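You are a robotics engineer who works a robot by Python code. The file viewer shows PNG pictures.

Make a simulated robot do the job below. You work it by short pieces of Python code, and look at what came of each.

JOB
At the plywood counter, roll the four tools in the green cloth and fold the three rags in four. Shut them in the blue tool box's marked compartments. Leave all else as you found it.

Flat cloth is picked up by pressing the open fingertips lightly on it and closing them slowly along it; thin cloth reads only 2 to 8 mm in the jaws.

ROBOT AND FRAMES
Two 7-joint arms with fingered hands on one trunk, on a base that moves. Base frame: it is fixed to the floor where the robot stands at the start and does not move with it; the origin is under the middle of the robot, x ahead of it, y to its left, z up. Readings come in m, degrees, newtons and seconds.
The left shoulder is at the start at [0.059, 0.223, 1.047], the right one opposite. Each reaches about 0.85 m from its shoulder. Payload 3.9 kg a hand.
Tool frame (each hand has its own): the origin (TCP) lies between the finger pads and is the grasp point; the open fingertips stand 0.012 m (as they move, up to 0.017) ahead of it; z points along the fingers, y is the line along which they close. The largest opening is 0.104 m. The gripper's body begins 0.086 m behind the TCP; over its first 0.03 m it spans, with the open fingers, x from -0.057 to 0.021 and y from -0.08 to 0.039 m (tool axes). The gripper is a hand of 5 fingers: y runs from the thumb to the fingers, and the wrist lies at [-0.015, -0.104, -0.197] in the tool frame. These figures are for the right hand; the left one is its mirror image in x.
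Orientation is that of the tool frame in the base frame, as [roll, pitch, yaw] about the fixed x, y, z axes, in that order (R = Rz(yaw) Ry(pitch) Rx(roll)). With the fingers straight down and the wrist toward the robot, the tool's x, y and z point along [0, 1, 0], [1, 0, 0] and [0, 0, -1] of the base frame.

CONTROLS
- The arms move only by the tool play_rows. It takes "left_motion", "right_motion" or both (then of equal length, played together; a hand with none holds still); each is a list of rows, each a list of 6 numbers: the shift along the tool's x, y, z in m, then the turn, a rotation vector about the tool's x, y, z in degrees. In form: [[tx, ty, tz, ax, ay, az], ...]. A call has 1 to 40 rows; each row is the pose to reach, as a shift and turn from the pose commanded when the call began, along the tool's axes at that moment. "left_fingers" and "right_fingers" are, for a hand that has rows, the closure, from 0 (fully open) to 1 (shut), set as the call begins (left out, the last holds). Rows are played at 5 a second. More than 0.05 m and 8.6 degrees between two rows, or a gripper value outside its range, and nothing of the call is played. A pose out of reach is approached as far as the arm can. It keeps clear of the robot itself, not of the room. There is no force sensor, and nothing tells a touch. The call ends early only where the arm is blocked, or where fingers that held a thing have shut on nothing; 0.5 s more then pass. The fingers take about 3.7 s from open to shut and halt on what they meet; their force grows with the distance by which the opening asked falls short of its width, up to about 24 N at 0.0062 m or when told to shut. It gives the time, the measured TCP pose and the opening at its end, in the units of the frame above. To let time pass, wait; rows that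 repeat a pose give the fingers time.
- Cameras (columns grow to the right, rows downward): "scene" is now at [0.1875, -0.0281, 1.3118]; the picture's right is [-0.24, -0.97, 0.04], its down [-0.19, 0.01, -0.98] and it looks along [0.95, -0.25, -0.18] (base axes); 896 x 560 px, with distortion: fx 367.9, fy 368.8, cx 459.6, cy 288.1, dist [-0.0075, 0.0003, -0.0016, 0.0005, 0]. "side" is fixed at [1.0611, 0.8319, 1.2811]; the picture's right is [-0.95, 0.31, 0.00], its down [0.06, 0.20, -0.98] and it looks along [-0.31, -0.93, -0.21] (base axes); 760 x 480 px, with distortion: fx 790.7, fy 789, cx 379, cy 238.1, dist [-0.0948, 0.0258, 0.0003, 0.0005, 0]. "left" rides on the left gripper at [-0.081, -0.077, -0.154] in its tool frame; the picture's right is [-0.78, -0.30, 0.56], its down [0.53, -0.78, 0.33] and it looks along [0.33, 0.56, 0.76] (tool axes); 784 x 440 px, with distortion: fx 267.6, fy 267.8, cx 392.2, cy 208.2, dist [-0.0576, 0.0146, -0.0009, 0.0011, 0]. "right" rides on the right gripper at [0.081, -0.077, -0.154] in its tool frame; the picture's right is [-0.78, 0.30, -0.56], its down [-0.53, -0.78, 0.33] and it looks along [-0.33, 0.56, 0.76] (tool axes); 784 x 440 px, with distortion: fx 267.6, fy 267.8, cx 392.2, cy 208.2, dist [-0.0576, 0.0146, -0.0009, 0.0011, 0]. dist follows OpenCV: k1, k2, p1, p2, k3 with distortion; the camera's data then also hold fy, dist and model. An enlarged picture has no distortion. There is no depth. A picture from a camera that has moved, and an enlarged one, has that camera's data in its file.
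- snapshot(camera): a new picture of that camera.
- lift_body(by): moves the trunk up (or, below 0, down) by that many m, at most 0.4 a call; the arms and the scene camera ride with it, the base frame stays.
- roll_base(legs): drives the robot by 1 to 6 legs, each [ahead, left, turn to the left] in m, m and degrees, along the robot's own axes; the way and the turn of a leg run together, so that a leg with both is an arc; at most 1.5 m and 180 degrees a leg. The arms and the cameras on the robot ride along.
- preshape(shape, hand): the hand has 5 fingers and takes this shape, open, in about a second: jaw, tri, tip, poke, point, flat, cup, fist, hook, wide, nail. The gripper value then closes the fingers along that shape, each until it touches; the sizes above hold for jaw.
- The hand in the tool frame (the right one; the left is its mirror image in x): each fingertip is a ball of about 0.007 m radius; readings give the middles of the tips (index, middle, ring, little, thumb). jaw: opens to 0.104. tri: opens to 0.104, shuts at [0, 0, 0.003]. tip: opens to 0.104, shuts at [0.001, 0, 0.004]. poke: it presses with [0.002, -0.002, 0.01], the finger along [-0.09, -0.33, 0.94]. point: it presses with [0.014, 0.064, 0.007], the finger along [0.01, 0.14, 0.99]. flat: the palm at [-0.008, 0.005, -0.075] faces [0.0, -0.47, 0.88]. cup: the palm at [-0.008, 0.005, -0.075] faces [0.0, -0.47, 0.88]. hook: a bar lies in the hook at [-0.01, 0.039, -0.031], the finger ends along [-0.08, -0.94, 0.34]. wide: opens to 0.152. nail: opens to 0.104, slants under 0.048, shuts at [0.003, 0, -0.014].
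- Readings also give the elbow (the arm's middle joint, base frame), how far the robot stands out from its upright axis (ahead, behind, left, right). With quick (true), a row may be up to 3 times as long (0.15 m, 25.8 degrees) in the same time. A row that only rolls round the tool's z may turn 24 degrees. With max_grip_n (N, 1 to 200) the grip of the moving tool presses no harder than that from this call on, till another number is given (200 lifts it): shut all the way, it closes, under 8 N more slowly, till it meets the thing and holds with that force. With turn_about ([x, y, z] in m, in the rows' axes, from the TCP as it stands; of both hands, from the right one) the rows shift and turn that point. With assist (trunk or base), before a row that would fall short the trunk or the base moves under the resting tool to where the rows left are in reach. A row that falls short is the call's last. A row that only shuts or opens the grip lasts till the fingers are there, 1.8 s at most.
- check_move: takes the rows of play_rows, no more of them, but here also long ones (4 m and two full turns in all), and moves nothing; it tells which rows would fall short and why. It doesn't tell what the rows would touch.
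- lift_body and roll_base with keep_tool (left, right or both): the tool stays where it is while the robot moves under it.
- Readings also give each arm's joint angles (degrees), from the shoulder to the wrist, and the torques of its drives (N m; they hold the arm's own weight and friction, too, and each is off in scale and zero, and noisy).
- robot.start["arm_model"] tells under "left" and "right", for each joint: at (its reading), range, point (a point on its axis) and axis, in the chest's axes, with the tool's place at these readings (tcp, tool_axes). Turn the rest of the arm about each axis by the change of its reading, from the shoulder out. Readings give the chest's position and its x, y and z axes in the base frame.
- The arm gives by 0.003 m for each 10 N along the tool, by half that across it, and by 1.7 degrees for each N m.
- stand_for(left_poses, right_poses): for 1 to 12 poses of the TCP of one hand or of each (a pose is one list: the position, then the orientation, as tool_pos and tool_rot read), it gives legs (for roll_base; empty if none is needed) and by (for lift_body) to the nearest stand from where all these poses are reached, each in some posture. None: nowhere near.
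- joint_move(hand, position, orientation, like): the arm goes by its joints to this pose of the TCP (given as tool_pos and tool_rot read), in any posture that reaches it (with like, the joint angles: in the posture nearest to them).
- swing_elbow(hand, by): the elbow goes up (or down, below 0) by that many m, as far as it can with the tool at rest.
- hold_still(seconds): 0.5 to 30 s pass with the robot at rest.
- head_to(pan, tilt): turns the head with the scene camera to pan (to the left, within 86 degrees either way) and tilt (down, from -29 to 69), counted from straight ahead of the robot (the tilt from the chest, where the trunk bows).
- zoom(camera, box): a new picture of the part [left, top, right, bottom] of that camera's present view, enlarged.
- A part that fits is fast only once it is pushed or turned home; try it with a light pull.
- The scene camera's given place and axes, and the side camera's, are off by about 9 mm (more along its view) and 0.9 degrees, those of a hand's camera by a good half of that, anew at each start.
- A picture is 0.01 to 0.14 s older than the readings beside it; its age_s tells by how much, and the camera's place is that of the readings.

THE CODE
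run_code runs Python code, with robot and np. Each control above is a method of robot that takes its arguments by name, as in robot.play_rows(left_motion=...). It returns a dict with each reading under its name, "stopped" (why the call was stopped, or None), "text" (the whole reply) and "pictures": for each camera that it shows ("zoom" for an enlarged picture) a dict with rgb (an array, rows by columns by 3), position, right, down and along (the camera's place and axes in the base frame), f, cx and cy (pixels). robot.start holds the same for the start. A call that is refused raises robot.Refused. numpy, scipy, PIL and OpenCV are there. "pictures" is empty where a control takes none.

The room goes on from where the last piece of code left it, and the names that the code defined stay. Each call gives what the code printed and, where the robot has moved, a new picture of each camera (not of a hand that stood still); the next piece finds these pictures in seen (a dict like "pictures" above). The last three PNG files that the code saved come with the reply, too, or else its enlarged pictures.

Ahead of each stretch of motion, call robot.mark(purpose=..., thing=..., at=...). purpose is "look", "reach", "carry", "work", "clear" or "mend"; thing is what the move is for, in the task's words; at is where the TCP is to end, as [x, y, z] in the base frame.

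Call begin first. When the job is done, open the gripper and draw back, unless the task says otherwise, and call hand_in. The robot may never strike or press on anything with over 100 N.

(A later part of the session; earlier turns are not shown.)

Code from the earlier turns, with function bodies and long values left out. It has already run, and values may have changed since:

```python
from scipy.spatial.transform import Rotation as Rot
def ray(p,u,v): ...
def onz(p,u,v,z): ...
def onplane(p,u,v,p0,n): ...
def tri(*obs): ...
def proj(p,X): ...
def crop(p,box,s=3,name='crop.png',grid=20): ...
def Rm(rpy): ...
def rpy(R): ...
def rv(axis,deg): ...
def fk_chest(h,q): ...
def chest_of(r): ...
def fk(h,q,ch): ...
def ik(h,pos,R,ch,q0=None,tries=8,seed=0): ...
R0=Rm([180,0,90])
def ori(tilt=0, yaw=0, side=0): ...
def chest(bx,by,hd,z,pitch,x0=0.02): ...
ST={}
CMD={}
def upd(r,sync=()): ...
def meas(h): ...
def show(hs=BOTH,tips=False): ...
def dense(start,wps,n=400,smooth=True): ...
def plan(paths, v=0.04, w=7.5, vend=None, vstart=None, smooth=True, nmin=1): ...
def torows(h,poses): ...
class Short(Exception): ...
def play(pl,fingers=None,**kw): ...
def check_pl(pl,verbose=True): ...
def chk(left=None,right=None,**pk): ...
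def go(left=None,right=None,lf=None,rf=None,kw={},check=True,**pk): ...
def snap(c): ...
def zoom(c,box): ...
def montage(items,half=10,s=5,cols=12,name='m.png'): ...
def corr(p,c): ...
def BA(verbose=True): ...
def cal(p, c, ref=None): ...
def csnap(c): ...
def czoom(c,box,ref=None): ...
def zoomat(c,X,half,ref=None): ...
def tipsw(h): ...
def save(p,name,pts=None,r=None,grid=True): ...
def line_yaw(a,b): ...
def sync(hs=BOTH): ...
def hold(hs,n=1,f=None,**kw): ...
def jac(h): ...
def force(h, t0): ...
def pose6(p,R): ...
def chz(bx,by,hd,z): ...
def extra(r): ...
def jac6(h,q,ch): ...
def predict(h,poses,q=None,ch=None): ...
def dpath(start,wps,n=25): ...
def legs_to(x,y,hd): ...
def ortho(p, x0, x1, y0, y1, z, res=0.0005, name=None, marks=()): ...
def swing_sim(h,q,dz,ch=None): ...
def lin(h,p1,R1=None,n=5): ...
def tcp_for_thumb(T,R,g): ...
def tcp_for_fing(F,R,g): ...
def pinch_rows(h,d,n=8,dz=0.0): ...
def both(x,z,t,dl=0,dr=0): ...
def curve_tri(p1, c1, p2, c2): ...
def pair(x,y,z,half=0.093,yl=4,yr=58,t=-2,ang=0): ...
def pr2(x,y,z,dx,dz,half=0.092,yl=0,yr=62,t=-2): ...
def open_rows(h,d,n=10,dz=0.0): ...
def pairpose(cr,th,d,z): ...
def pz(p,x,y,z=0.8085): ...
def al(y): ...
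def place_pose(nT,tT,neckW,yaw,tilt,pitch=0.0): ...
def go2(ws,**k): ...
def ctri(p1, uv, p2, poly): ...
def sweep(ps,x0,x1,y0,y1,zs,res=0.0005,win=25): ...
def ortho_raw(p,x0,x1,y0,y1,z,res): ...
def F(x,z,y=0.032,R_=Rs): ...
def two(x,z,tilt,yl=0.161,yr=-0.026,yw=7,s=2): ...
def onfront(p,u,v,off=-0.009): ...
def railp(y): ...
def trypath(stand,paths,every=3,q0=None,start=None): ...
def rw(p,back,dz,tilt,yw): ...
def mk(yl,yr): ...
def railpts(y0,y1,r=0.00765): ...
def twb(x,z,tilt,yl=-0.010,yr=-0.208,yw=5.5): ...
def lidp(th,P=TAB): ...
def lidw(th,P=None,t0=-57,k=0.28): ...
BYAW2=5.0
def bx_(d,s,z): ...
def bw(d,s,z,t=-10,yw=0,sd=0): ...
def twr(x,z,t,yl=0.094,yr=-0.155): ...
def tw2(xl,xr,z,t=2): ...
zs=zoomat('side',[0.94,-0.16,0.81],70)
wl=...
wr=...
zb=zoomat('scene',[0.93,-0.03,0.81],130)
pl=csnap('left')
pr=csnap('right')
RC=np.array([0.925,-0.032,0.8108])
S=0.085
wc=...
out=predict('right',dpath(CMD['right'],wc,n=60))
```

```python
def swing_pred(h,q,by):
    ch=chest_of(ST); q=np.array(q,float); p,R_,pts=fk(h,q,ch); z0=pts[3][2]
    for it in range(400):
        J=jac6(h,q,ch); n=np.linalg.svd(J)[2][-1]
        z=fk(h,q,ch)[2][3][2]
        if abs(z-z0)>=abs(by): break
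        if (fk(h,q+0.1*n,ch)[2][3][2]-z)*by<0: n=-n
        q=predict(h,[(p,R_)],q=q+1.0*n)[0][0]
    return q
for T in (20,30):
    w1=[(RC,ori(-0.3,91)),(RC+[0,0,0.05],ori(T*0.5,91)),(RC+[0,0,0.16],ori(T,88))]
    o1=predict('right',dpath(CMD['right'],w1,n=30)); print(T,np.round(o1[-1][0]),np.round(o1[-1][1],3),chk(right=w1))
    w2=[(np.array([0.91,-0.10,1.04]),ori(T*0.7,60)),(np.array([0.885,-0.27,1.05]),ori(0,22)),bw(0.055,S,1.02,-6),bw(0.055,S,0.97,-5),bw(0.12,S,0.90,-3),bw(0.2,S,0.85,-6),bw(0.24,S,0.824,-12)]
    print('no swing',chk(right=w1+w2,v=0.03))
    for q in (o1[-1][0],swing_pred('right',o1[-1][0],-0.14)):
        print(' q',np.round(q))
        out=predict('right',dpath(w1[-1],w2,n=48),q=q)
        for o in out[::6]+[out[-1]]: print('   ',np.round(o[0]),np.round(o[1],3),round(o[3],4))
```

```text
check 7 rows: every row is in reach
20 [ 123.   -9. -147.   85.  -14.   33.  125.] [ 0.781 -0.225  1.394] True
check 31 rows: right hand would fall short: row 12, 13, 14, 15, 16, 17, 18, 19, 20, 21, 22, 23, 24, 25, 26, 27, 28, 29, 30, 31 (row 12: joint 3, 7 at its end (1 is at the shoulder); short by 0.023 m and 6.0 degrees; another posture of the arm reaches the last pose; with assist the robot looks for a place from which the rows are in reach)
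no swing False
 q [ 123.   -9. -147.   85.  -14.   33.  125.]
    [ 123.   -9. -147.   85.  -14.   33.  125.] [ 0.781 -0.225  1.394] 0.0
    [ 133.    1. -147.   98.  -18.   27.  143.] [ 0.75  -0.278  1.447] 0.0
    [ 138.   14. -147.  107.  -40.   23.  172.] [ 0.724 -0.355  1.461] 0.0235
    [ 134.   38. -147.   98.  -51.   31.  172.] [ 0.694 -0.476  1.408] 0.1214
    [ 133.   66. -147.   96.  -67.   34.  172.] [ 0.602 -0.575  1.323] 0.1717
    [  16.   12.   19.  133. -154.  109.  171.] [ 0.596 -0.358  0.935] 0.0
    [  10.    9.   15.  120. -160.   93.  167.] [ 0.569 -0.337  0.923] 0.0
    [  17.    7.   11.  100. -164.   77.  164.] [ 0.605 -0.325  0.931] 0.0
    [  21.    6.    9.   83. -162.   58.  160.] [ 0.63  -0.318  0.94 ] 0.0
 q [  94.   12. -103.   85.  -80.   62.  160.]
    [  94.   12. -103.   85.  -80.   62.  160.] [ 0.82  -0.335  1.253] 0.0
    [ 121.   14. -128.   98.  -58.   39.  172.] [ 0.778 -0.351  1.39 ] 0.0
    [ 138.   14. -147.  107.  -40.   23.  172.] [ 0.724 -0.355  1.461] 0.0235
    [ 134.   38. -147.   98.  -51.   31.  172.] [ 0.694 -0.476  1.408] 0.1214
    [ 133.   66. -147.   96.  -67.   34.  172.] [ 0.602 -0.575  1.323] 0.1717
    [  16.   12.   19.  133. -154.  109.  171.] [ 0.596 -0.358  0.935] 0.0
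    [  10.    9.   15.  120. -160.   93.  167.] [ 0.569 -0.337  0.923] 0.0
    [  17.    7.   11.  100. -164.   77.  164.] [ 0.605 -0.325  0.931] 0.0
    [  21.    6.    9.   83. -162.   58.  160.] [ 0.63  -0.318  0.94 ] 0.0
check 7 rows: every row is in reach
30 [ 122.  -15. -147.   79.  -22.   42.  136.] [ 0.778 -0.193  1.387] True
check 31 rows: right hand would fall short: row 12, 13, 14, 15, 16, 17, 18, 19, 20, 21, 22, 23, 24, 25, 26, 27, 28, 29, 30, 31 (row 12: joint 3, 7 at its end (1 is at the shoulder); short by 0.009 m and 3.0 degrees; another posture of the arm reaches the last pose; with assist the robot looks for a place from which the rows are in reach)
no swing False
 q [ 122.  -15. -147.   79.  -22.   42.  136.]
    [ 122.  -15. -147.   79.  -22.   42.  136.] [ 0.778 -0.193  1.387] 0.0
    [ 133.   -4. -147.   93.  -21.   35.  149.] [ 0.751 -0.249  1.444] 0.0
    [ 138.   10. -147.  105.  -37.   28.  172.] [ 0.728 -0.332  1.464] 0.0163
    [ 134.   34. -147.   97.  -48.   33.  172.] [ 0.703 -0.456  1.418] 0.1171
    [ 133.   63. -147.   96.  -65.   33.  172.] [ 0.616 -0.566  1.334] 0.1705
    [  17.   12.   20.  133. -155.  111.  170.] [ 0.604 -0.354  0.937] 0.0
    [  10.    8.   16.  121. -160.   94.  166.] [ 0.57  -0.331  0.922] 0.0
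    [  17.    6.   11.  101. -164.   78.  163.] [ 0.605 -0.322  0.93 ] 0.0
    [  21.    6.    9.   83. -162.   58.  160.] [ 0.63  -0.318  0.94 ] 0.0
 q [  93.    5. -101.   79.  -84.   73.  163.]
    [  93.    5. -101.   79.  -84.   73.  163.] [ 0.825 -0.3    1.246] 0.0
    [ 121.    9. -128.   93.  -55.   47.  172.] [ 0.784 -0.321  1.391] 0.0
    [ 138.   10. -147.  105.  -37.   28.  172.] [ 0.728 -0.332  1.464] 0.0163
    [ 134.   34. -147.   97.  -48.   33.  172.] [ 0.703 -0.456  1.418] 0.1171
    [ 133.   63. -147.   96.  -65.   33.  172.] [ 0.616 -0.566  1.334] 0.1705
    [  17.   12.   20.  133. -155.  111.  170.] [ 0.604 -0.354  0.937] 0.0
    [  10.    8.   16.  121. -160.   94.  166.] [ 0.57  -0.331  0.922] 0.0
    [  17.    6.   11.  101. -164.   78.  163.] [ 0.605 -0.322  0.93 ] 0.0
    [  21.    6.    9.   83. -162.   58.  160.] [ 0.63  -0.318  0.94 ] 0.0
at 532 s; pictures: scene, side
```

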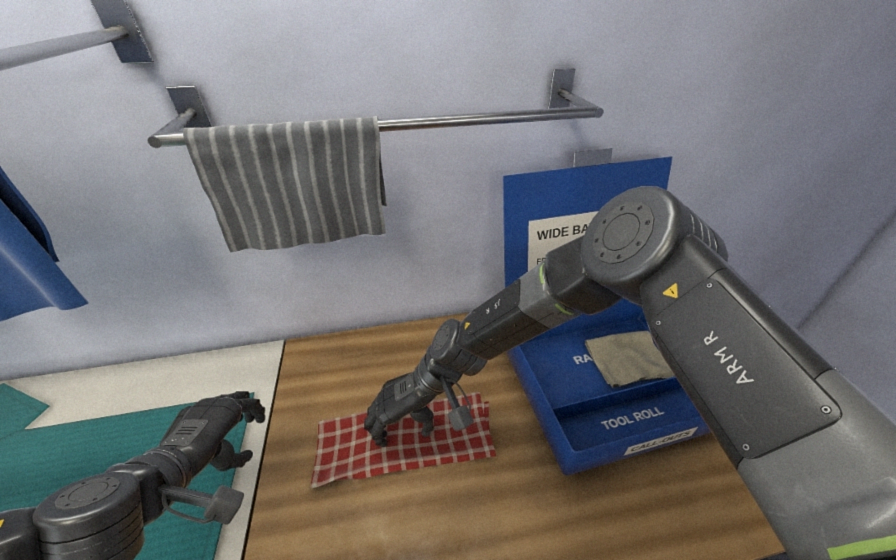

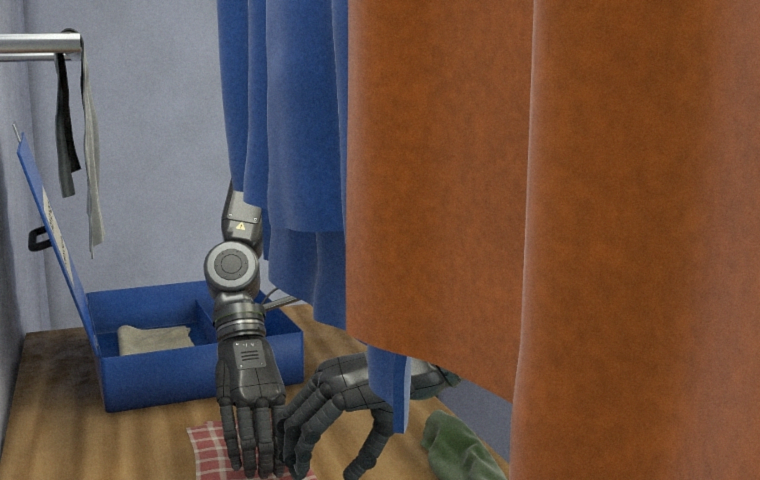

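```python
ch=chest_of(ST)
def unori(R_):
    # ori(tilt,yaw,side)=Rz Ry Rx R0
    a=Rot.from_matrix(R_@R0.T).as_euler('ZYX',degrees=True); return np.round([a[1],a[0],a[2]],1)
q=np.array(ST['right_joint angles'],float)
for d6 in (0,-20,-40):
    qq=q.copy(); qq[5]+=d6; p,R_,pts=fk('right',qq,ch); print(d6,np.round(p,3),unori(R_))
res=[]
for T in (-10,-25,-35):
  for Y in (91,70,50):
    for SD in (0,-15,15):
        w1=[(RC,ori(-0.3,91)),(RC+[0,0,0.04],ori(T*0.3,91,SD*0.3)),(RC+[0,0,0.16],ori(T,Y,SD))]
        o1=predict('right',dpath(CMD['right'],w1,n=30)); print(T,Y,SD,np.round(o1[-1][0]),np.round(o1[-1][1],3))
```

```text
0 [ 0.922 -0.03   0.829] [-0.2 91.   0.2]
-20 [ 0.997 -0.044  0.83 ] [  1.1  78.8 -15.7]
-40 [ 1.065 -0.072  0.852] [ -1.   66.8 -31.6]
-10 91 0 [ 112.   14. -139.   92.   10.   25.   82.] [ 0.799 -0.354  1.339]
-10 91 -15 [ 111.   19. -135.  104.    5.    4.   75.] [ 0.792 -0.381  1.337]
-10 91 15 [ 108.    9. -141.   77.   13.   46.   90.] [ 0.811 -0.325  1.32 ]
-10 70 0 [ 114.   17. -138.  104.   17.    1.   89.] [ 0.792 -0.369  1.349]
-10 70 -15 [ 113.   17. -135.  113.   13.  -21.   85.] [ 0.793 -0.367  1.347]
-10 70 15 [ 111.   15. -140.   93.   20.   22.   95.] [ 0.799 -0.361  1.336]
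-10 50 0 [ 113.   17. -134.  112.   23.  -23.   98.] [ 0.793 -0.368  1.346]
-10 50 -15 [ 114.   10. -134.  117.   23.  -42.   96.] [ 0.799 -0.33   1.356]
-10 50 15 [ 110.   21. -135.  105.   25.   -3.   99.] [ 0.791 -0.391  1.329]
-25 91 0 [  99.   26. -127.   91.   10.   29.   71.] [ 0.793 -0.416  1.269]
-25 91 -15 [  94.   33. -119.  104.    3.    8.   64.] [ 0.775 -0.451  1.245]
-25 91 15 [  98.   18. -132.   76.   14.   49.   80.] [ 0.809 -0.374  1.267]
-25 70 0 [  94.   33. -120.  107.   11.   -1.   74.] [ 0.775 -0.451  1.247]
-25 70 -15 [  90.   34. -116.  116.    0.  -23.   73.] [ 0.772 -0.456  1.227]
-25 70 15 [  97.   28. -126.   95.   19.   21.   79.] [ 0.787 -0.429  1.262]
-25 50 0 [  88.   34. -113.  117.    6.  -31.   85.] [ 0.772 -0.455  1.219]
-25 50 -15 [  90.   27. -117.  122.    1.  -53.   85.] [ 0.792 -0.42   1.227]
-25 50 15 [  87.   37. -112.  109.   17.  -10.   81.] [ 0.763 -0.467  1.214]
-35 91 0 [  89.   31. -119.   89.   12.   33.   63.] [ 0.782 -0.439  1.222]
-35 91 -15 [  80.   38. -107.  101.    4.   14.   55.] [ 0.754 -0.474  1.185]
-35 91 15 [  91.   22. -125.   74.   15.   54.   73.] [ 0.804 -0.393  1.228]
-35 70 0 [  78.   40. -105.  106.   10.    2.   63.] [ 0.747 -0.48   1.176]
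-35 70 -15 [ 69.  41. -98. 115.  -7. -18.  65.] [ 0.732 -0.485  1.142]
-35 70 15 [  87.   34. -117.   94.   20.   24.   69.] [ 0.771 -0.455  1.21 ]
-35 50 0 [ 66.  40. -95. 118.  -5. -29.  76.] [ 0.73  -0.481  1.129]
-35 50 -15 [  70.   34. -102.  122.  -15.  -51.   78.] [ 0.753 -0.455  1.135]
-35 50 15 [ 68.  42. -94. 109.  13.  -7.  68.] [ 0.727 -0.488  1.137]
at 532 s; pictures: none, as the robot has not moved
```

```python
w1=[(RC+[0,0,0.05],ori(-6,88)),(RC+[-0.002,-0.004,0.11],ori(-15,72)),(RC+[-0.005,-0.02,0.17],ori(-20,50))]
w2=[(np.array([0.905,-0.14,1.04]),ori(-18,30)),(np.array([0.89,-0.28,1.05]),ori(-12,12)),bw(0.055,S,1.025,-8),bw(0.055,S,0.975,-6),bw(0.12,S,0.90,-4),bw(0.2,S,0.85,-7),bw(0.24,S,0.824,-12)]
ok=chk(right=[(RC,ori(-0.3,91))]+w1+w2,v=0.03)
out=predict('right',dpath(CMD['right'],[(RC,ori(-0.3,91))]+w1+w2,n=72))
for o in out[::6]+[out[-1]]: print('   ',np.round(o[0]),np.round(o[1],3),round(o[3],4))
if ok:
    t0=ST['right_joint torques']
    go(right=[(RC,ori(0,91))],v=0.008,vend=0.003); show(('right',),True); print(force('right',t0))
    robot.mark(purpose='work',thing='red checked rag',at=(RC+[0,0,0.17]).tolist())
    hold('right',2,1.0,max_grip_n=18); show(('right',),True)
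    zb=zoomat('scene',[0.93,-0.03,0.81],130); ortho(zb,0.82,1.07,-0.24,0.18,0.806,0.0005,'a_o.png',marks=[RC])
```

```text
check 31 rows: every row is in reach
    [  97.    3. -145.   80.    7.   19.   81.] [ 0.825 -0.296  1.257] 0.0
    [  98.   11. -140.   87.    9.   16.   79.] [ 0.818 -0.339  1.268] 0.0
    [  99.   23. -131.  100.   12.    1.   79.] [ 0.799 -0.401  1.271] 0.0
    [  99.   30. -125.  113.   13.  -18.   83.] [ 0.781 -0.438  1.271] 0.0
    [ 103.   36. -121.  124.   18.  -36.   88.] [ 0.762 -0.463  1.287] 0.0
    [ 112.   46. -124.  135.   26.  -47.   90.] [ 0.716 -0.508  1.316] 0.0
    [ 120.   57. -129.  138.   34.  -49.   85.] [ 0.659 -0.55   1.32 ] 0.0
    [ 128.   71. -135.  138.   43.  -50.   73.] [ 0.591 -0.584  1.301] 0.0
    [ 132.   84. -140.  135.   49.  -50.   58.] [ 0.529 -0.602  1.257] 0.0
    [ 119.   76. -143.  129.   34.  -43.   72.] [ 0.57  -0.594  1.267] 0.0
    [ 105.   61. -139.  114.   28.  -35.   84.] [ 0.652 -0.564  1.267] 0.0
    [  94.   52. -133.   97.   23.  -29.   91.] [ 0.703 -0.532  1.238] 0.0
    [  81.   46. -123.   83.   11.  -25.   98.] [ 0.724 -0.508  1.189] 0.0
t=533.3 stopped=None base=[0.4928, -0.0588, -2.1] chest=[0.4667, -0.0535, 1.237]
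 right pos=[0.9255, -0.0306, 0.8124] rot=[179.9, -0.3, -179.0] gap=0.0596 err=[0.5 1.4 1.6] 0.3deg q=[92.7, 3.7, -142.4, 76.3, -2.0, 20.0, 87.9] elbow=[0.824, -0.302, 1.235]
   tips=[[0.9186, 0.0059, 0.8087], [0.9358, 0.0059, 0.8078], [0.952, 0.0074, 0.8121], [0.9669, 0.0106, 0.8254], [0.9259, -0.069, 0.8101]] tq=[19.97, 0.82, 2.79, -2.52, -0.05, -0.15, 0.0]
[-1.4366 -2.6163  8.9327]
t=536.7 stopped=None base=[0.4928, -0.0588, -2.1] chest=[0.4664, -0.0537, 1.2369]
 right pos=[0.9256, -0.031, 0.8133] rot=[-179.8, -0.2, -179.0] gap=0.0 err=[0.6 1.  2.5] 0.3deg q=[93.1, 3.5, -142.6, 76.5, -2.0, 19.8, 88.2] elbow=[0.825, -0.301, 1.236]
   tips=[[0.9196, -0.0282, 0.8096], [0.9379, -0.0279, 0.8087], [0.9521, -0.0305, 0.8134], [0.9683, -0.0281, 0.825], [0.9259, -0.0432, 0.8092]] tq=[19.28, -0.2, 2.99, -2.32, 0.04, 0.01, -0.01]
at 537 s; pictures: scene, right, side, a_o.png
```

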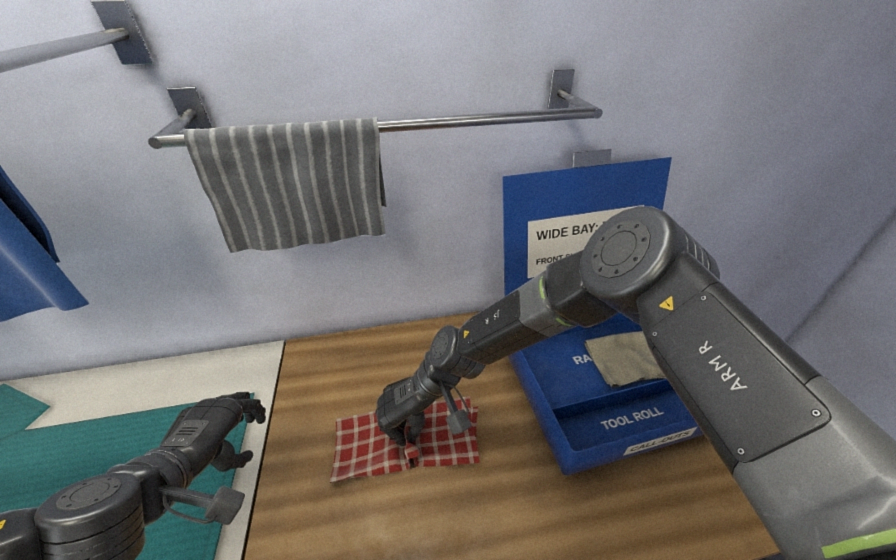

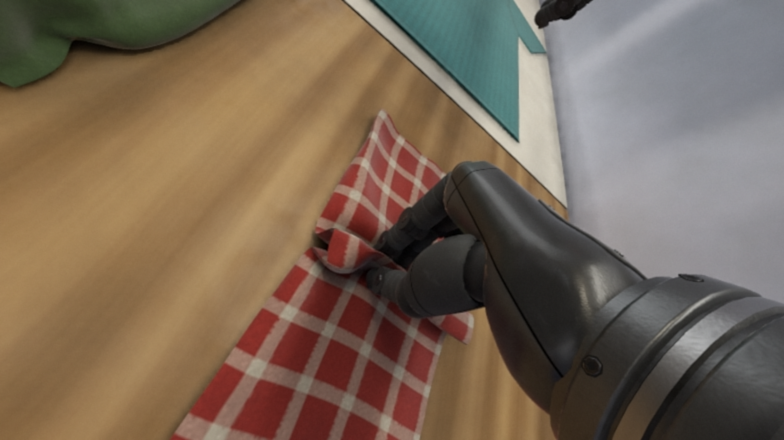

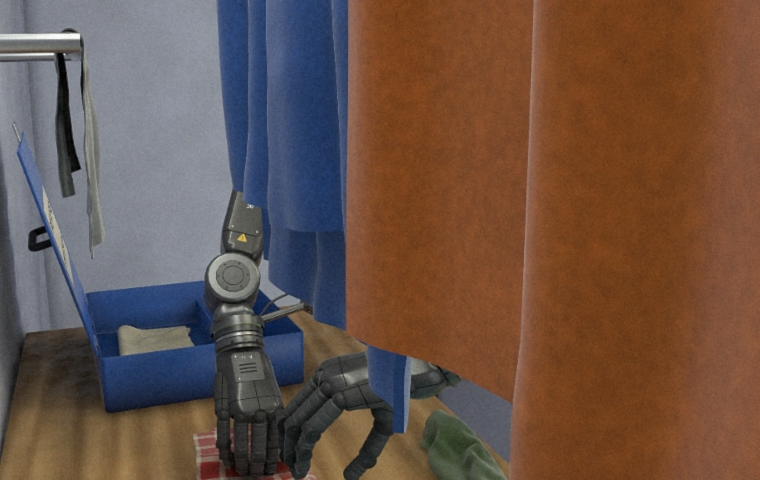

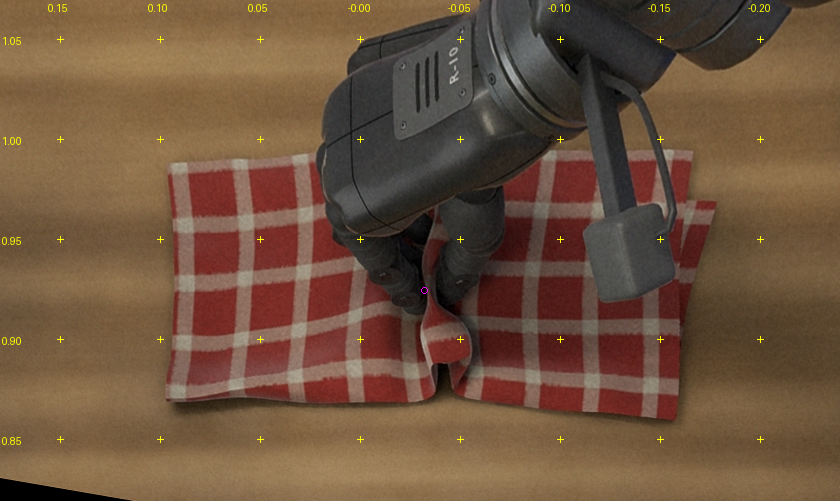

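```python
go(right=w1,v=0.018,vstart=0.005,vend=0.015,w=5); show(('right',))
zs=zoomat('side',CMD['right'][0]-[0,0,0.07],130); save(zs,'a_s0.png')
robot.mark(purpose='carry',thing='red checked rag',at=bx_(0.243,S,0.824).tolist())
go(right=w2[:3]+[bw(0.055,S,0.995,-6)],v=0.028,vstart=0.015,vend=0.01,w=6); show(('right',))
c=CMD['right'][0]-[0,0,0.07]
zs=zoomat('side',c,130); save(zs,'a_s.png')
zb=zoomat('scene',c,130); save(zb,'a_b.png')
```

```text
t=539.6 stopped=None base=[0.4928, -0.0588, -2.1] chest=[0.4668, -0.054, 1.236]
 right pos=[0.9207, -0.0517, 0.9794] rot=[160.4, 0.0, 139.9] gap=0.0 err=[ 0.7  0.3 -1.4] 0.4deg q=[103.7, 29.9, -126.8, 118.6, 8.2, -28.5, 96.3] elbow=[0.778, -0.441, 1.292]
t=544.1 stopped=None base=[0.4928, -0.0588, -2.1] chest=[0.4658, -0.0555, 1.2362]
 right pos=[0.8794, -0.3712, 0.9952] rot=[174.0, 0.1, 95.0] gap=0.0 err=[1.8 0.8 0.2] 0.1deg q=[113.1, 81.7, -126.7, 132.7, 44.7, -50.2, 61.3] elbow=[0.547, -0.604, 1.25]
at 545 s; pictures: scene, right, side, a_s0.png, a_s.png, a_b.png
```

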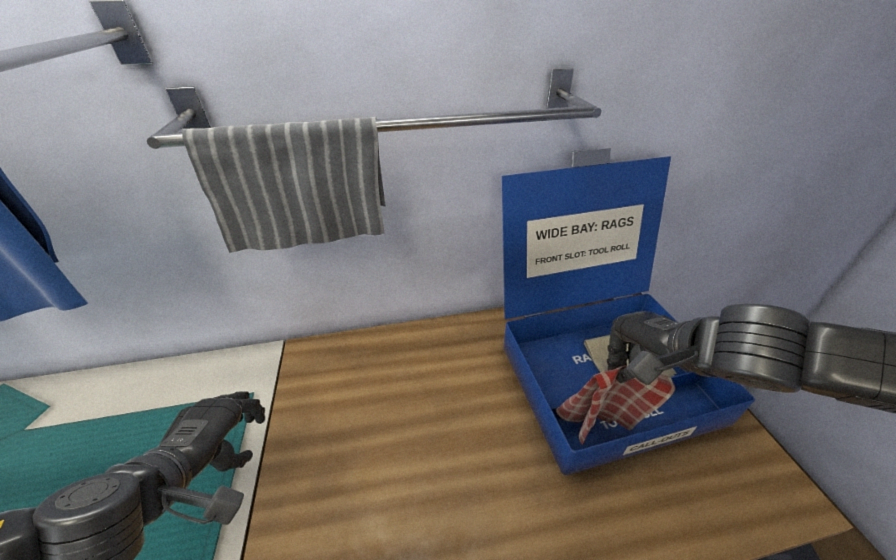

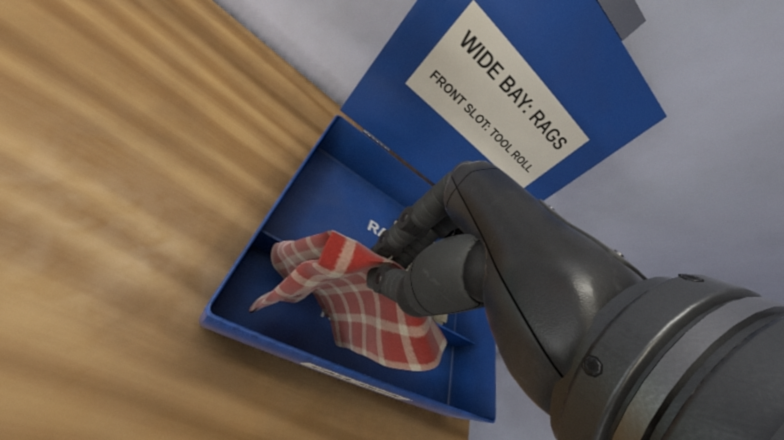

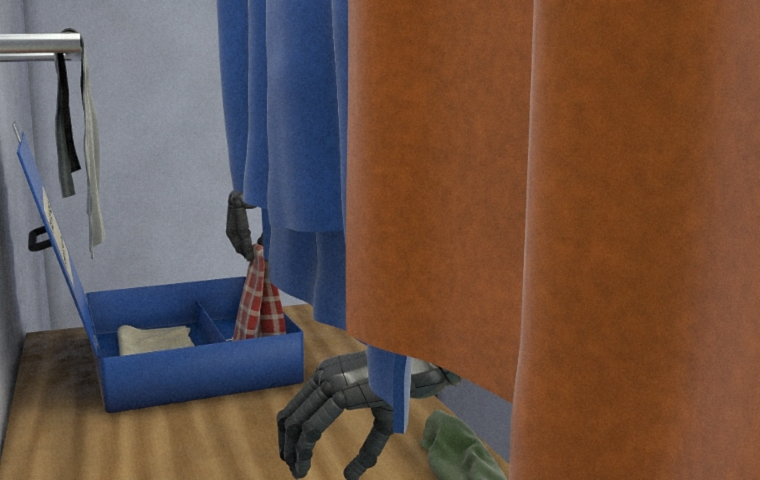

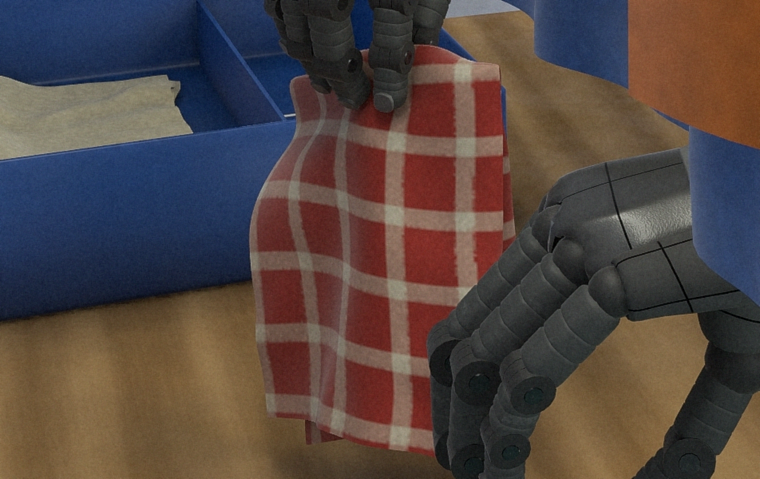

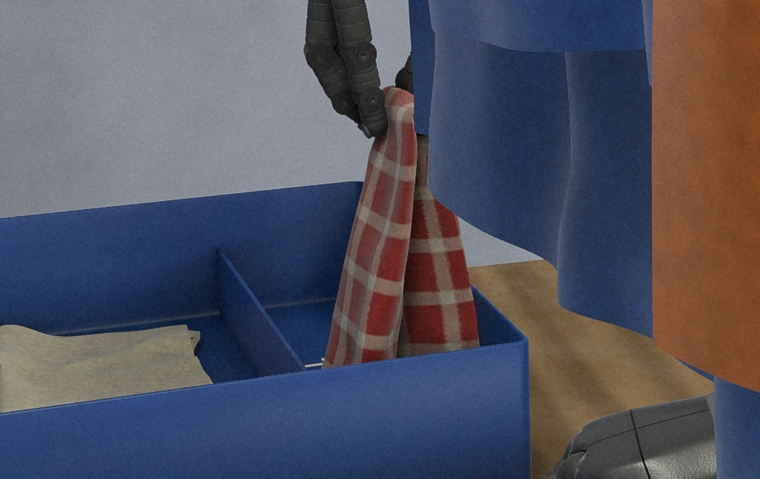

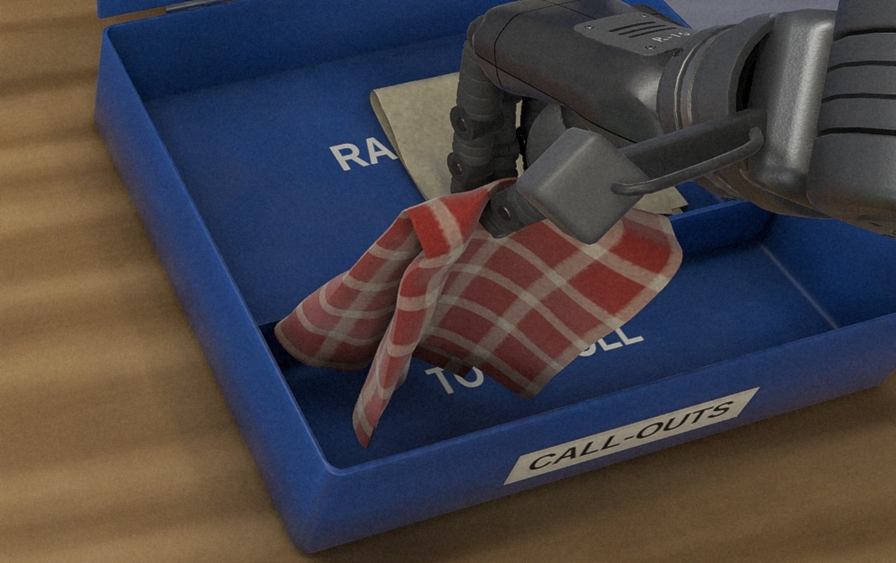

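```python
S=0.09
w=[bw(0.032,S,0.982,-5),bw(0.035,S,0.957,-4),bw(0.08,S,0.925,-3),bw(0.13,S,0.888,-3),bw(0.18,S,0.857,-5),bw(0.215,S,0.836,-8),bw(0.242,S,0.824,-12)]
go(right=w,v=0.014,vstart=0.01,vend=0.006); show(('right',),True)
c=bx_(0.18,S,0.81)
zs=zoomat('side',c,100); save(zs,'a_s.png')
zb=zoomat('scene',c,80); save(zb,'a_b.png')
```

```text
t=550.3 stopped=None base=[0.4928, -0.0588, -2.1] chest=[0.4669, -0.055, 1.2357]
 right pos=[1.0653, -0.3602, 0.8235] rot=[168.2, 0.0, 95.2] gap=0.0 err=[ 1.   0.5 -0.5] 0.3deg q=[74.0, 48.2, -110.0, 82.1, 19.3, -25.6, 81.7] elbow=[0.709, -0.52, 1.164]
   tips=[[1.0693, -0.3544, 0.8215], [1.0707, -0.3718, 0.8188], [1.0677, -0.3866, 0.8237], [1.0688, -0.4028, 0.8356], [1.0552, -0.3613, 0.817]] tq=[21.02, 2.99, 4.91, -0.76, -0.44, 0.23, 0.02]
at 550 s; pictures: scene, right, side, a_s.png, a_b.png
```

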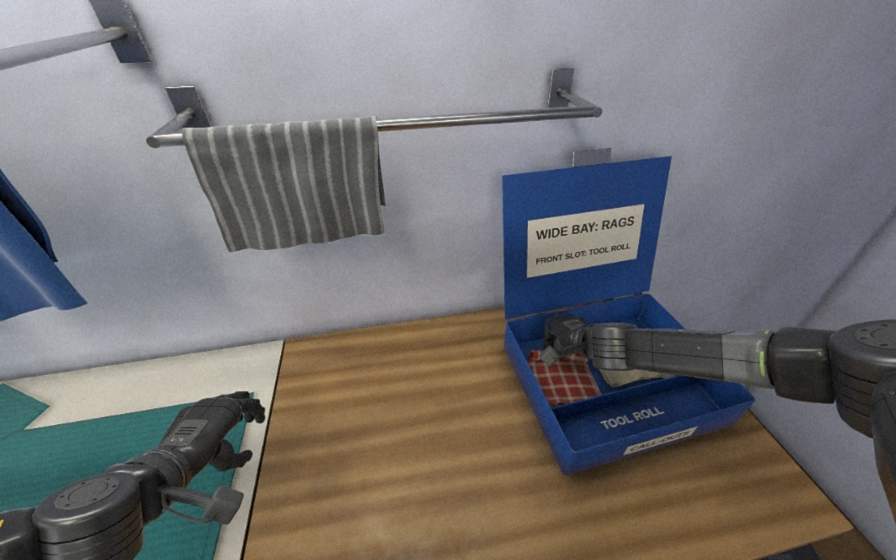

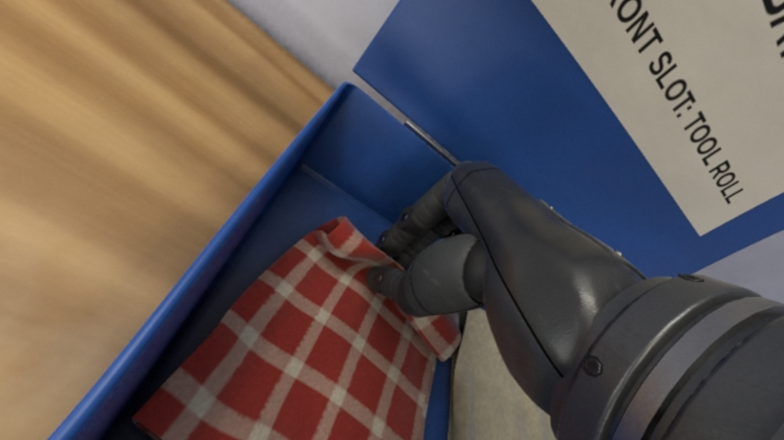

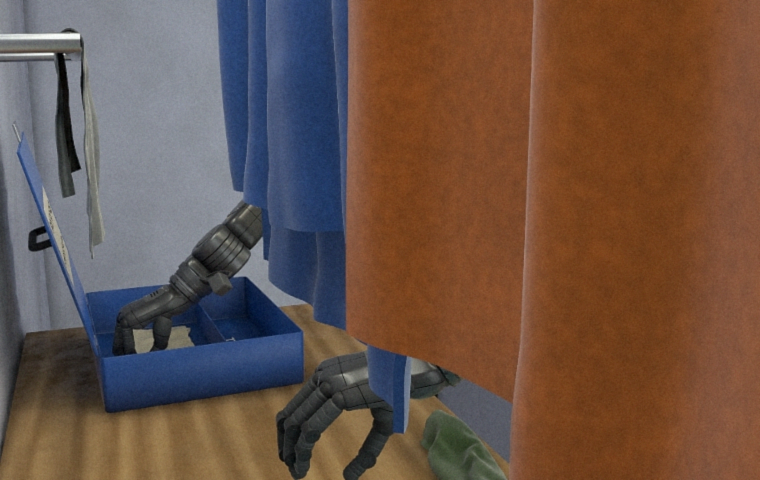

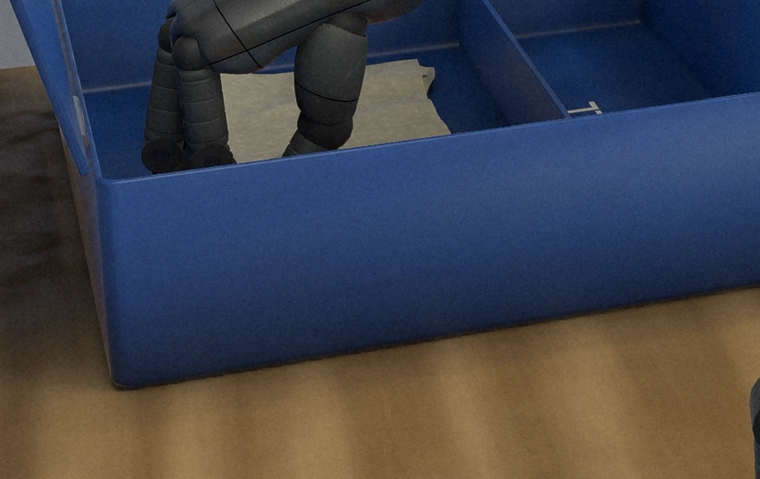

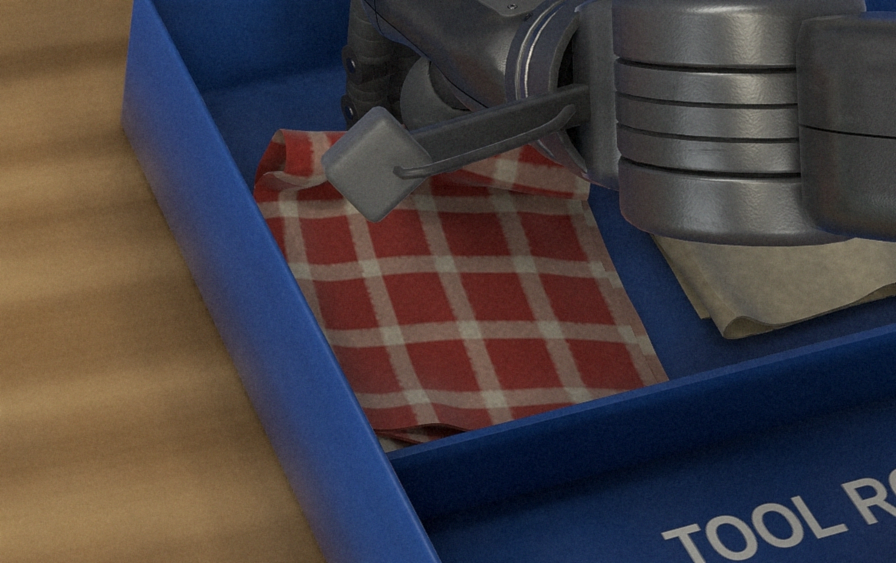

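```python
robot.mark(purpose='clear',thing='red checked rag',at=bx_(0.245,S,0.885).tolist())
play({'right':lin('right',bx_(0.243,S,0.830),ori(-20,BYAW2),n=5)},{'right':0.80})
go(right=[bw(0.252,S,0.846,-27),bw(0.255,S,0.865,-28),bw(0.245,S,0.895,-24)],v=0.010,vstart=0.006); show(('right',),True)
c=bx_(0.19,S,0.81)
zb=zoomat('scene',c,70); save(zb,'a_b.png')
zr=zoomat('right',bx_(0.20,S,0.815),150); save(zr,'a_r.png')
```

```text
t=553.8 stopped=None base=[0.4928, -0.0588, -2.1] chest=[0.4666, -0.0552, 1.2369]
 right pos=[1.0688, -0.3607, 0.8947] rot=[156.1, 0.1, 94.9] gap=0.0215 err=[ 1.5 -0.3 -0.3] 0.2deg q=[68.5, 56.3, -97.0, 93.7, 2.2, -30.9, 88.6] elbow=[0.67, -0.548, 1.161]
   tips=[[1.0851, -0.3526, 0.8985], [1.0871, -0.3703, 0.8981], [1.0886, -0.3868, 0.9015], [1.0856, -0.4016, 0.9145], [1.0529, -0.3619, 0.8847]] tq=[19.39, 3.83, 5.24, -0.16, -0.51, 0.2, 0.04]
at 554 s; pictures: scene, right, side, a_b.png, a_r.png
```

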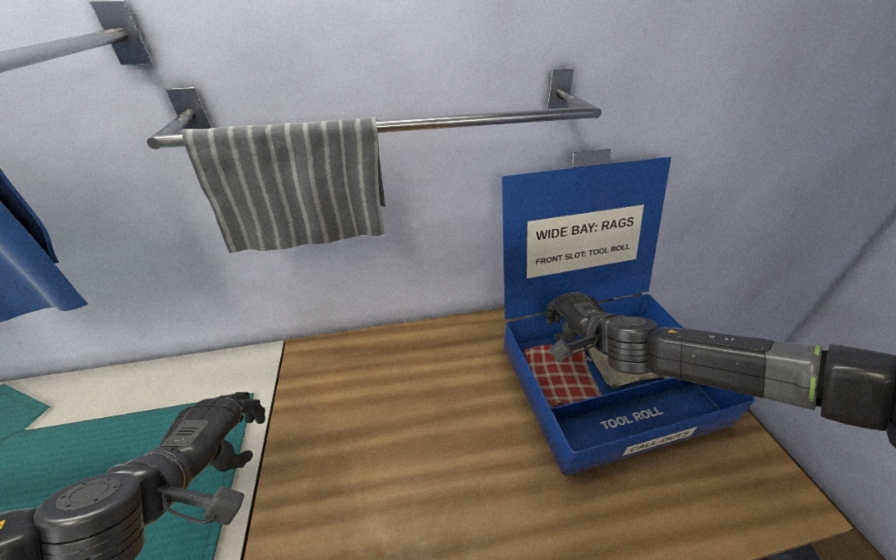

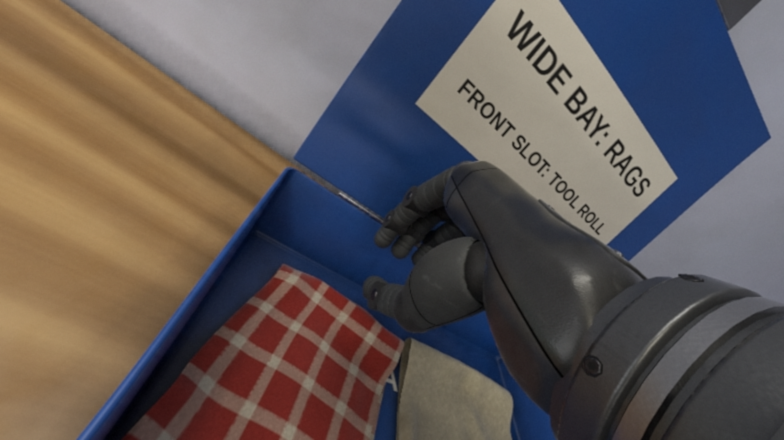

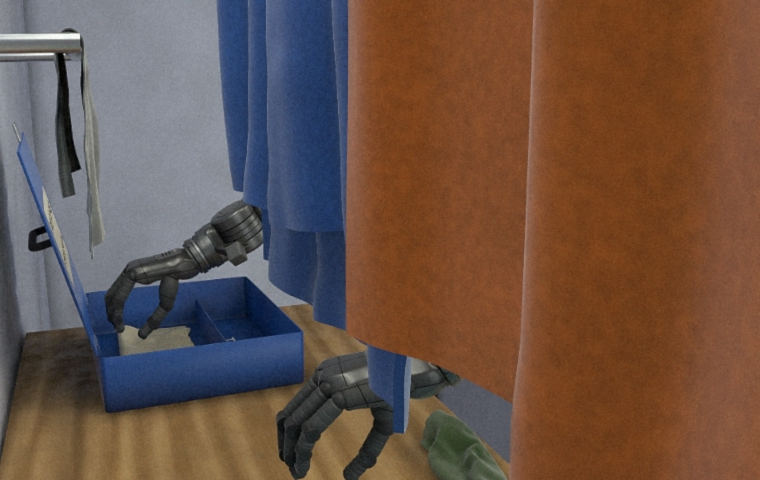

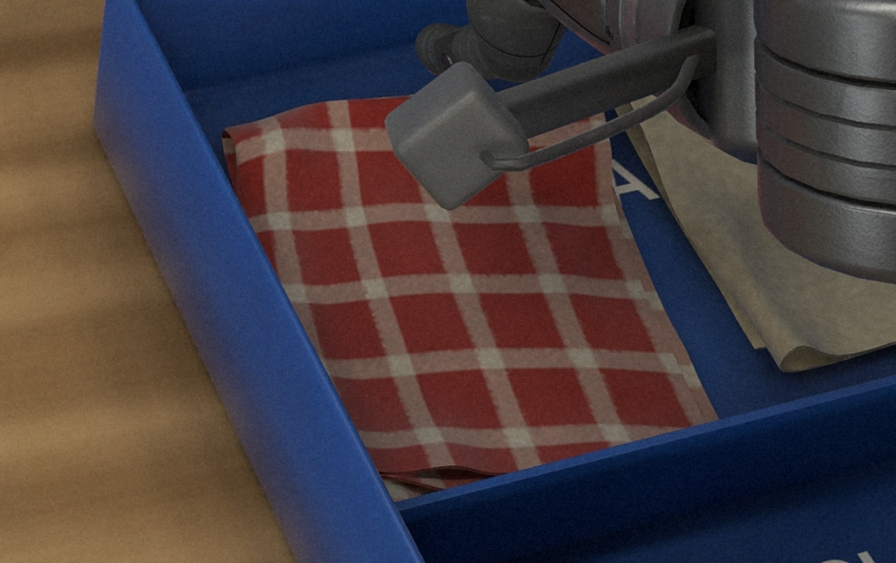

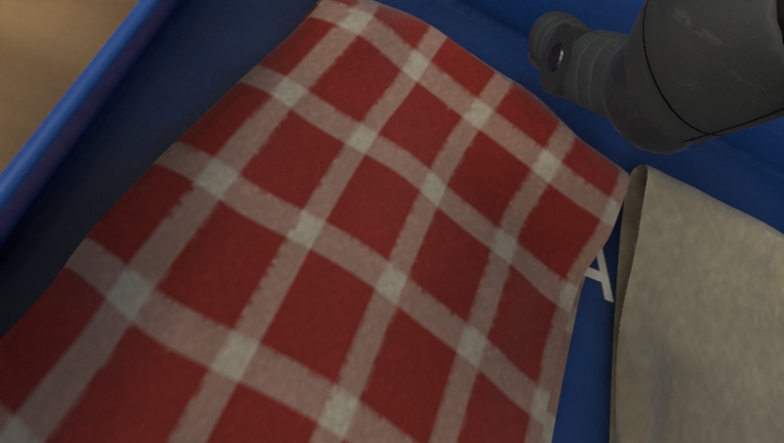

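```python
import linecache
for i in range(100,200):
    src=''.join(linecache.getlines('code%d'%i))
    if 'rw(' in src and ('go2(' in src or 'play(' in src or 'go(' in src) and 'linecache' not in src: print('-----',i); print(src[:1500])
zb=zoomat('scene',[1.10,0.06,1.22],130); save(zb,'a_b.png',pts=[railp(0.159),railp(-0.030)])
zs=zoomat('side',[1.10,0.06,1.22],150); save(zs,'a_s.png',pts=[railp(0.159),railp(-0.030)])
```

```text
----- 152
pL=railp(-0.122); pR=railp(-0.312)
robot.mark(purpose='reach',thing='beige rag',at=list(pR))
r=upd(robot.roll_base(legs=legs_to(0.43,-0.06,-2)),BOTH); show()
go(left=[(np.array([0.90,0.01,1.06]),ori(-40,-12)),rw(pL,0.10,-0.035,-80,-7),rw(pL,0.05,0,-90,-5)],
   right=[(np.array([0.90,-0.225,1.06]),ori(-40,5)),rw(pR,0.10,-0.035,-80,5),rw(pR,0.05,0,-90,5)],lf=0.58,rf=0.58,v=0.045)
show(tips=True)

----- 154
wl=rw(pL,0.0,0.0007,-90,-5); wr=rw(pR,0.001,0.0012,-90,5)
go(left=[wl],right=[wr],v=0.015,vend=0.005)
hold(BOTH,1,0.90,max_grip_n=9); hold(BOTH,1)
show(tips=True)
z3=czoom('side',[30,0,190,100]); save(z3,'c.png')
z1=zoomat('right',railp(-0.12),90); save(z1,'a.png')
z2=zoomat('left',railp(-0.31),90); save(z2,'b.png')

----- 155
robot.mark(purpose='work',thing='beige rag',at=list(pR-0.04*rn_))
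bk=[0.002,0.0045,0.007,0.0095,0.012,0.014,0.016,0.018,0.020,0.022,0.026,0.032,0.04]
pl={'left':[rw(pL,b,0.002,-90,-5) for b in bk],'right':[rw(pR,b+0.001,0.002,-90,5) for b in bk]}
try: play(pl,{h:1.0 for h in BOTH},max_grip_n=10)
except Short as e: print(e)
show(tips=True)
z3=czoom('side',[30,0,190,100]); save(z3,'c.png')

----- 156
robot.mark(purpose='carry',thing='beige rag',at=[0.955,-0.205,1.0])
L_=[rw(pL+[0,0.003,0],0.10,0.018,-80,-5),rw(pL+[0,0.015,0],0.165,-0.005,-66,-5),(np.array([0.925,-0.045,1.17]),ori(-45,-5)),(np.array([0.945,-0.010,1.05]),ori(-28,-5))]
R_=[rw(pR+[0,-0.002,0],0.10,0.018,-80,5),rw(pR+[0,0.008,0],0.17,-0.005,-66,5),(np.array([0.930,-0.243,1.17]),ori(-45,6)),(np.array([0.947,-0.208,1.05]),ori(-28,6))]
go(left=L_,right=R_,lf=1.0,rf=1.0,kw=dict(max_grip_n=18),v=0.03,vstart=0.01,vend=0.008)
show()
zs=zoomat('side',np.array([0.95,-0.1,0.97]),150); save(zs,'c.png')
at 554 s; pictures: a_b.png, a_s.png
```

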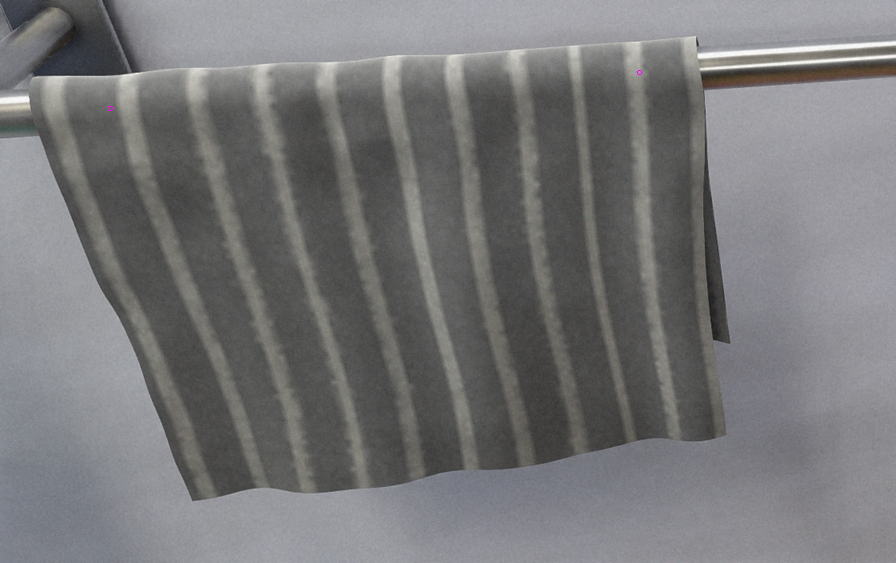

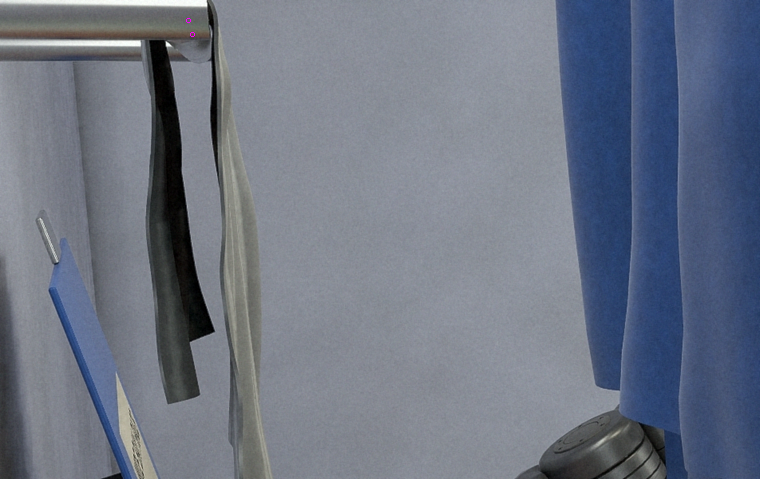

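```python
pL=railp(0.158); pR=railp(-0.031)
WL=[(np.array([0.915,0.185,0.98]),ori(-28,-9)),(np.array([0.945,0.170,1.11]),ori(-50,-8)),rw(pL,0.10,-0.035,-80,-7),rw(pL,0.05,0,-90,-5)]
WR=[(np.array([1.02,-0.31,0.975]),ori(-30,6)),(np.array([0.975,-0.15,1.11]),ori(-52,8)),rw(pR,0.10,-0.035,-80,6),rw(pR,0.05,0,-90,5)]
L_=[rw(pL+[0,-0.018,0],0.10,0.008,-82,-5),rw(pL+[0,-0.04,0],0.155,-0.012,-70,-5),(np.array([0.965,0.085,1.17]),ori(-48,-5)),(np.array([1.03,0.05,1.05]),ori(-28,-5))]
R_=[rw(pR+[0,-0.023,0],0.10,0.008,-82,5),rw(pR+[0,-0.047,0],0.16,-0.012,-70,5),(np.array([0.970,-0.112,1.17]),ori(-48,6)),(np.array([1.032,-0.147,1.05]),ori(-28,6))]
for h,w in (('left',WL+[rw(pL,0,0,-90,-5)]+L_),('right',WR+[rw(pR,0,0,-90,5)]+R_)):
    out=predict(h,dpath(CMD[h],w,n=60)); print(h)
    for o in out[::5]+[out[-1]]: print('   ',np.round(o[0]),np.round(o[1],3),np.round(o[2],3),round(o[3],4))
ok=chk(left=WL+[rw(pL,0,0,-90,-5)]+L_,right=WR+[rw(pR,0,0,-90,5)]+R_)
if ok:
    robot.mark(purpose='reach',thing='grey striped rag',at=pR.tolist())
    go(left=WL,right=WR,lf=0.58,rf=0.58,v=0.045); show(tips=True)
    z3=czoom('side',[30,0,190,100]); save(z3,'a_s.png')
    zb=zoomat('scene',bx_(0.19,0.17,0.81),110); save(zb,'a_b.png')
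```

```text
left
    [  68.   77. -104.  133.   -6.  -50.   93.] [0.612 0.479 1.195] [0.742 0.234 1.074] 0.0
    [  71.   80. -101.  140.  -11.  -54.   95.] [0.6   0.484 1.206] [0.732 0.227 1.114] 0.0
    [ 73.  80. -97. 143. -17. -58.  98.] [0.598 0.485 1.212] [0.728 0.219 1.144] 0.0
    [ 76.  78. -93. 144. -24. -63. 100.] [0.613 0.481 1.213] [0.736 0.208 1.168] 0.0
    [ 79.  73. -89. 141. -32. -68. 102.] [0.642 0.47  1.212] [0.758 0.191 1.189] 0.0
    [ 80.  66. -87. 131. -42. -69. 106.] [0.676 0.453 1.21 ] [0.809 0.181 1.198] 0.0
    [ 81.  57. -86. 112. -50. -64. 114.] [0.717 0.424 1.205] [0.897 0.18  1.193] 0.0
    [ 83.  62. -86. 126. -38. -69. 103.] [0.698 0.44  1.215] [0.834 0.169 1.217] 0.0
    [ 89.  62. -85. 144. -19. -82.  90.] [0.698 0.44  1.232] [0.747 0.142 1.248] 0.0093
    [100.  57. -96. 144.  -4. -86.  93.] [0.718 0.425 1.266] [0.744 0.123 1.252] 0.0189
    [  96.   55. -100.  142.    3.  -83.   95.] [0.727 0.418 1.254] [0.753 0.117 1.222] 0.0
    [  93.   49. -102.  132.   10.  -78.   95.] [0.753 0.394 1.242] [0.797 0.098 1.196] 0.0
    [  91.   44. -103.  120.   17.  -72.   93.] [0.774 0.369 1.233] [0.847 0.081 1.175] 0.0
right
    [ 68.  56. -97.  94.   2. -30.  89.] [ 0.668 -0.547  1.161] [ 0.894 -0.391  1.033] 0.0
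    [ 70.  62. -95. 113.  -0. -43.  89.] [ 0.645 -0.565  1.178] [ 0.841 -0.353  1.085] 0.0
    [ 70.  60. -92. 125.  -8. -57.  92.] [ 0.655 -0.558  1.174] [ 0.798 -0.298  1.115] 0.0
    [ 70.  50. -90. 132. -15. -73.  91.] [ 0.698 -0.525  1.159] [ 0.767 -0.23   1.135] 0.0
    [ 72.  37. -89. 132. -22. -83.  89.] [ 0.747 -0.472  1.152] [ 0.758 -0.169  1.157] 0.0
    [ 76.  25. -88. 124. -30. -87.  87.] [ 0.789 -0.408  1.163] [ 0.773 -0.106  1.181] 0.0
    [ 80.  20. -87. 113. -40. -82.  91.] [ 0.803 -0.382  1.184] [ 0.818 -0.08   1.197] 0.0
    [ 82.  16. -87.  93. -47. -71. 104.] [ 0.812 -0.359  1.193] [ 0.912 -0.073  1.194] 0.0
    [ 83.  23. -85. 117. -34. -82.  89.] [ 0.799 -0.4    1.201] [ 0.812 -0.098  1.226] 0.0
    [ 84.  28. -79. 136. -15. -95.  79.] [ 0.788 -0.426  1.206] [ 0.728 -0.133  1.257] 0.0
    [ 78.  32. -79. 134.  -4. -93.  80.] [ 0.774 -0.444  1.179] [ 0.747 -0.146  1.231] 0.0
    [ 74.  36. -80. 127.   5. -83.  80.] [ 0.757 -0.463  1.161] [ 0.793 -0.165  1.2  ] 0.0
    [ 72.  37. -80. 115.  14. -73.  76.] [ 0.752 -0.467  1.155] [ 0.85  -0.181  1.175] 0.0
check 30 rows: left hand would fall short: row 20, 21, 22, 23, 24 (row 20: joint 4 at its end (1 is at the shoulder); short by 0.02 m and 3.0 degrees; another posture of the arm reaches the last pose; with assist the robot looks for a place from which the rows are in reach)
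at 554 s; pictures: scene, side
```

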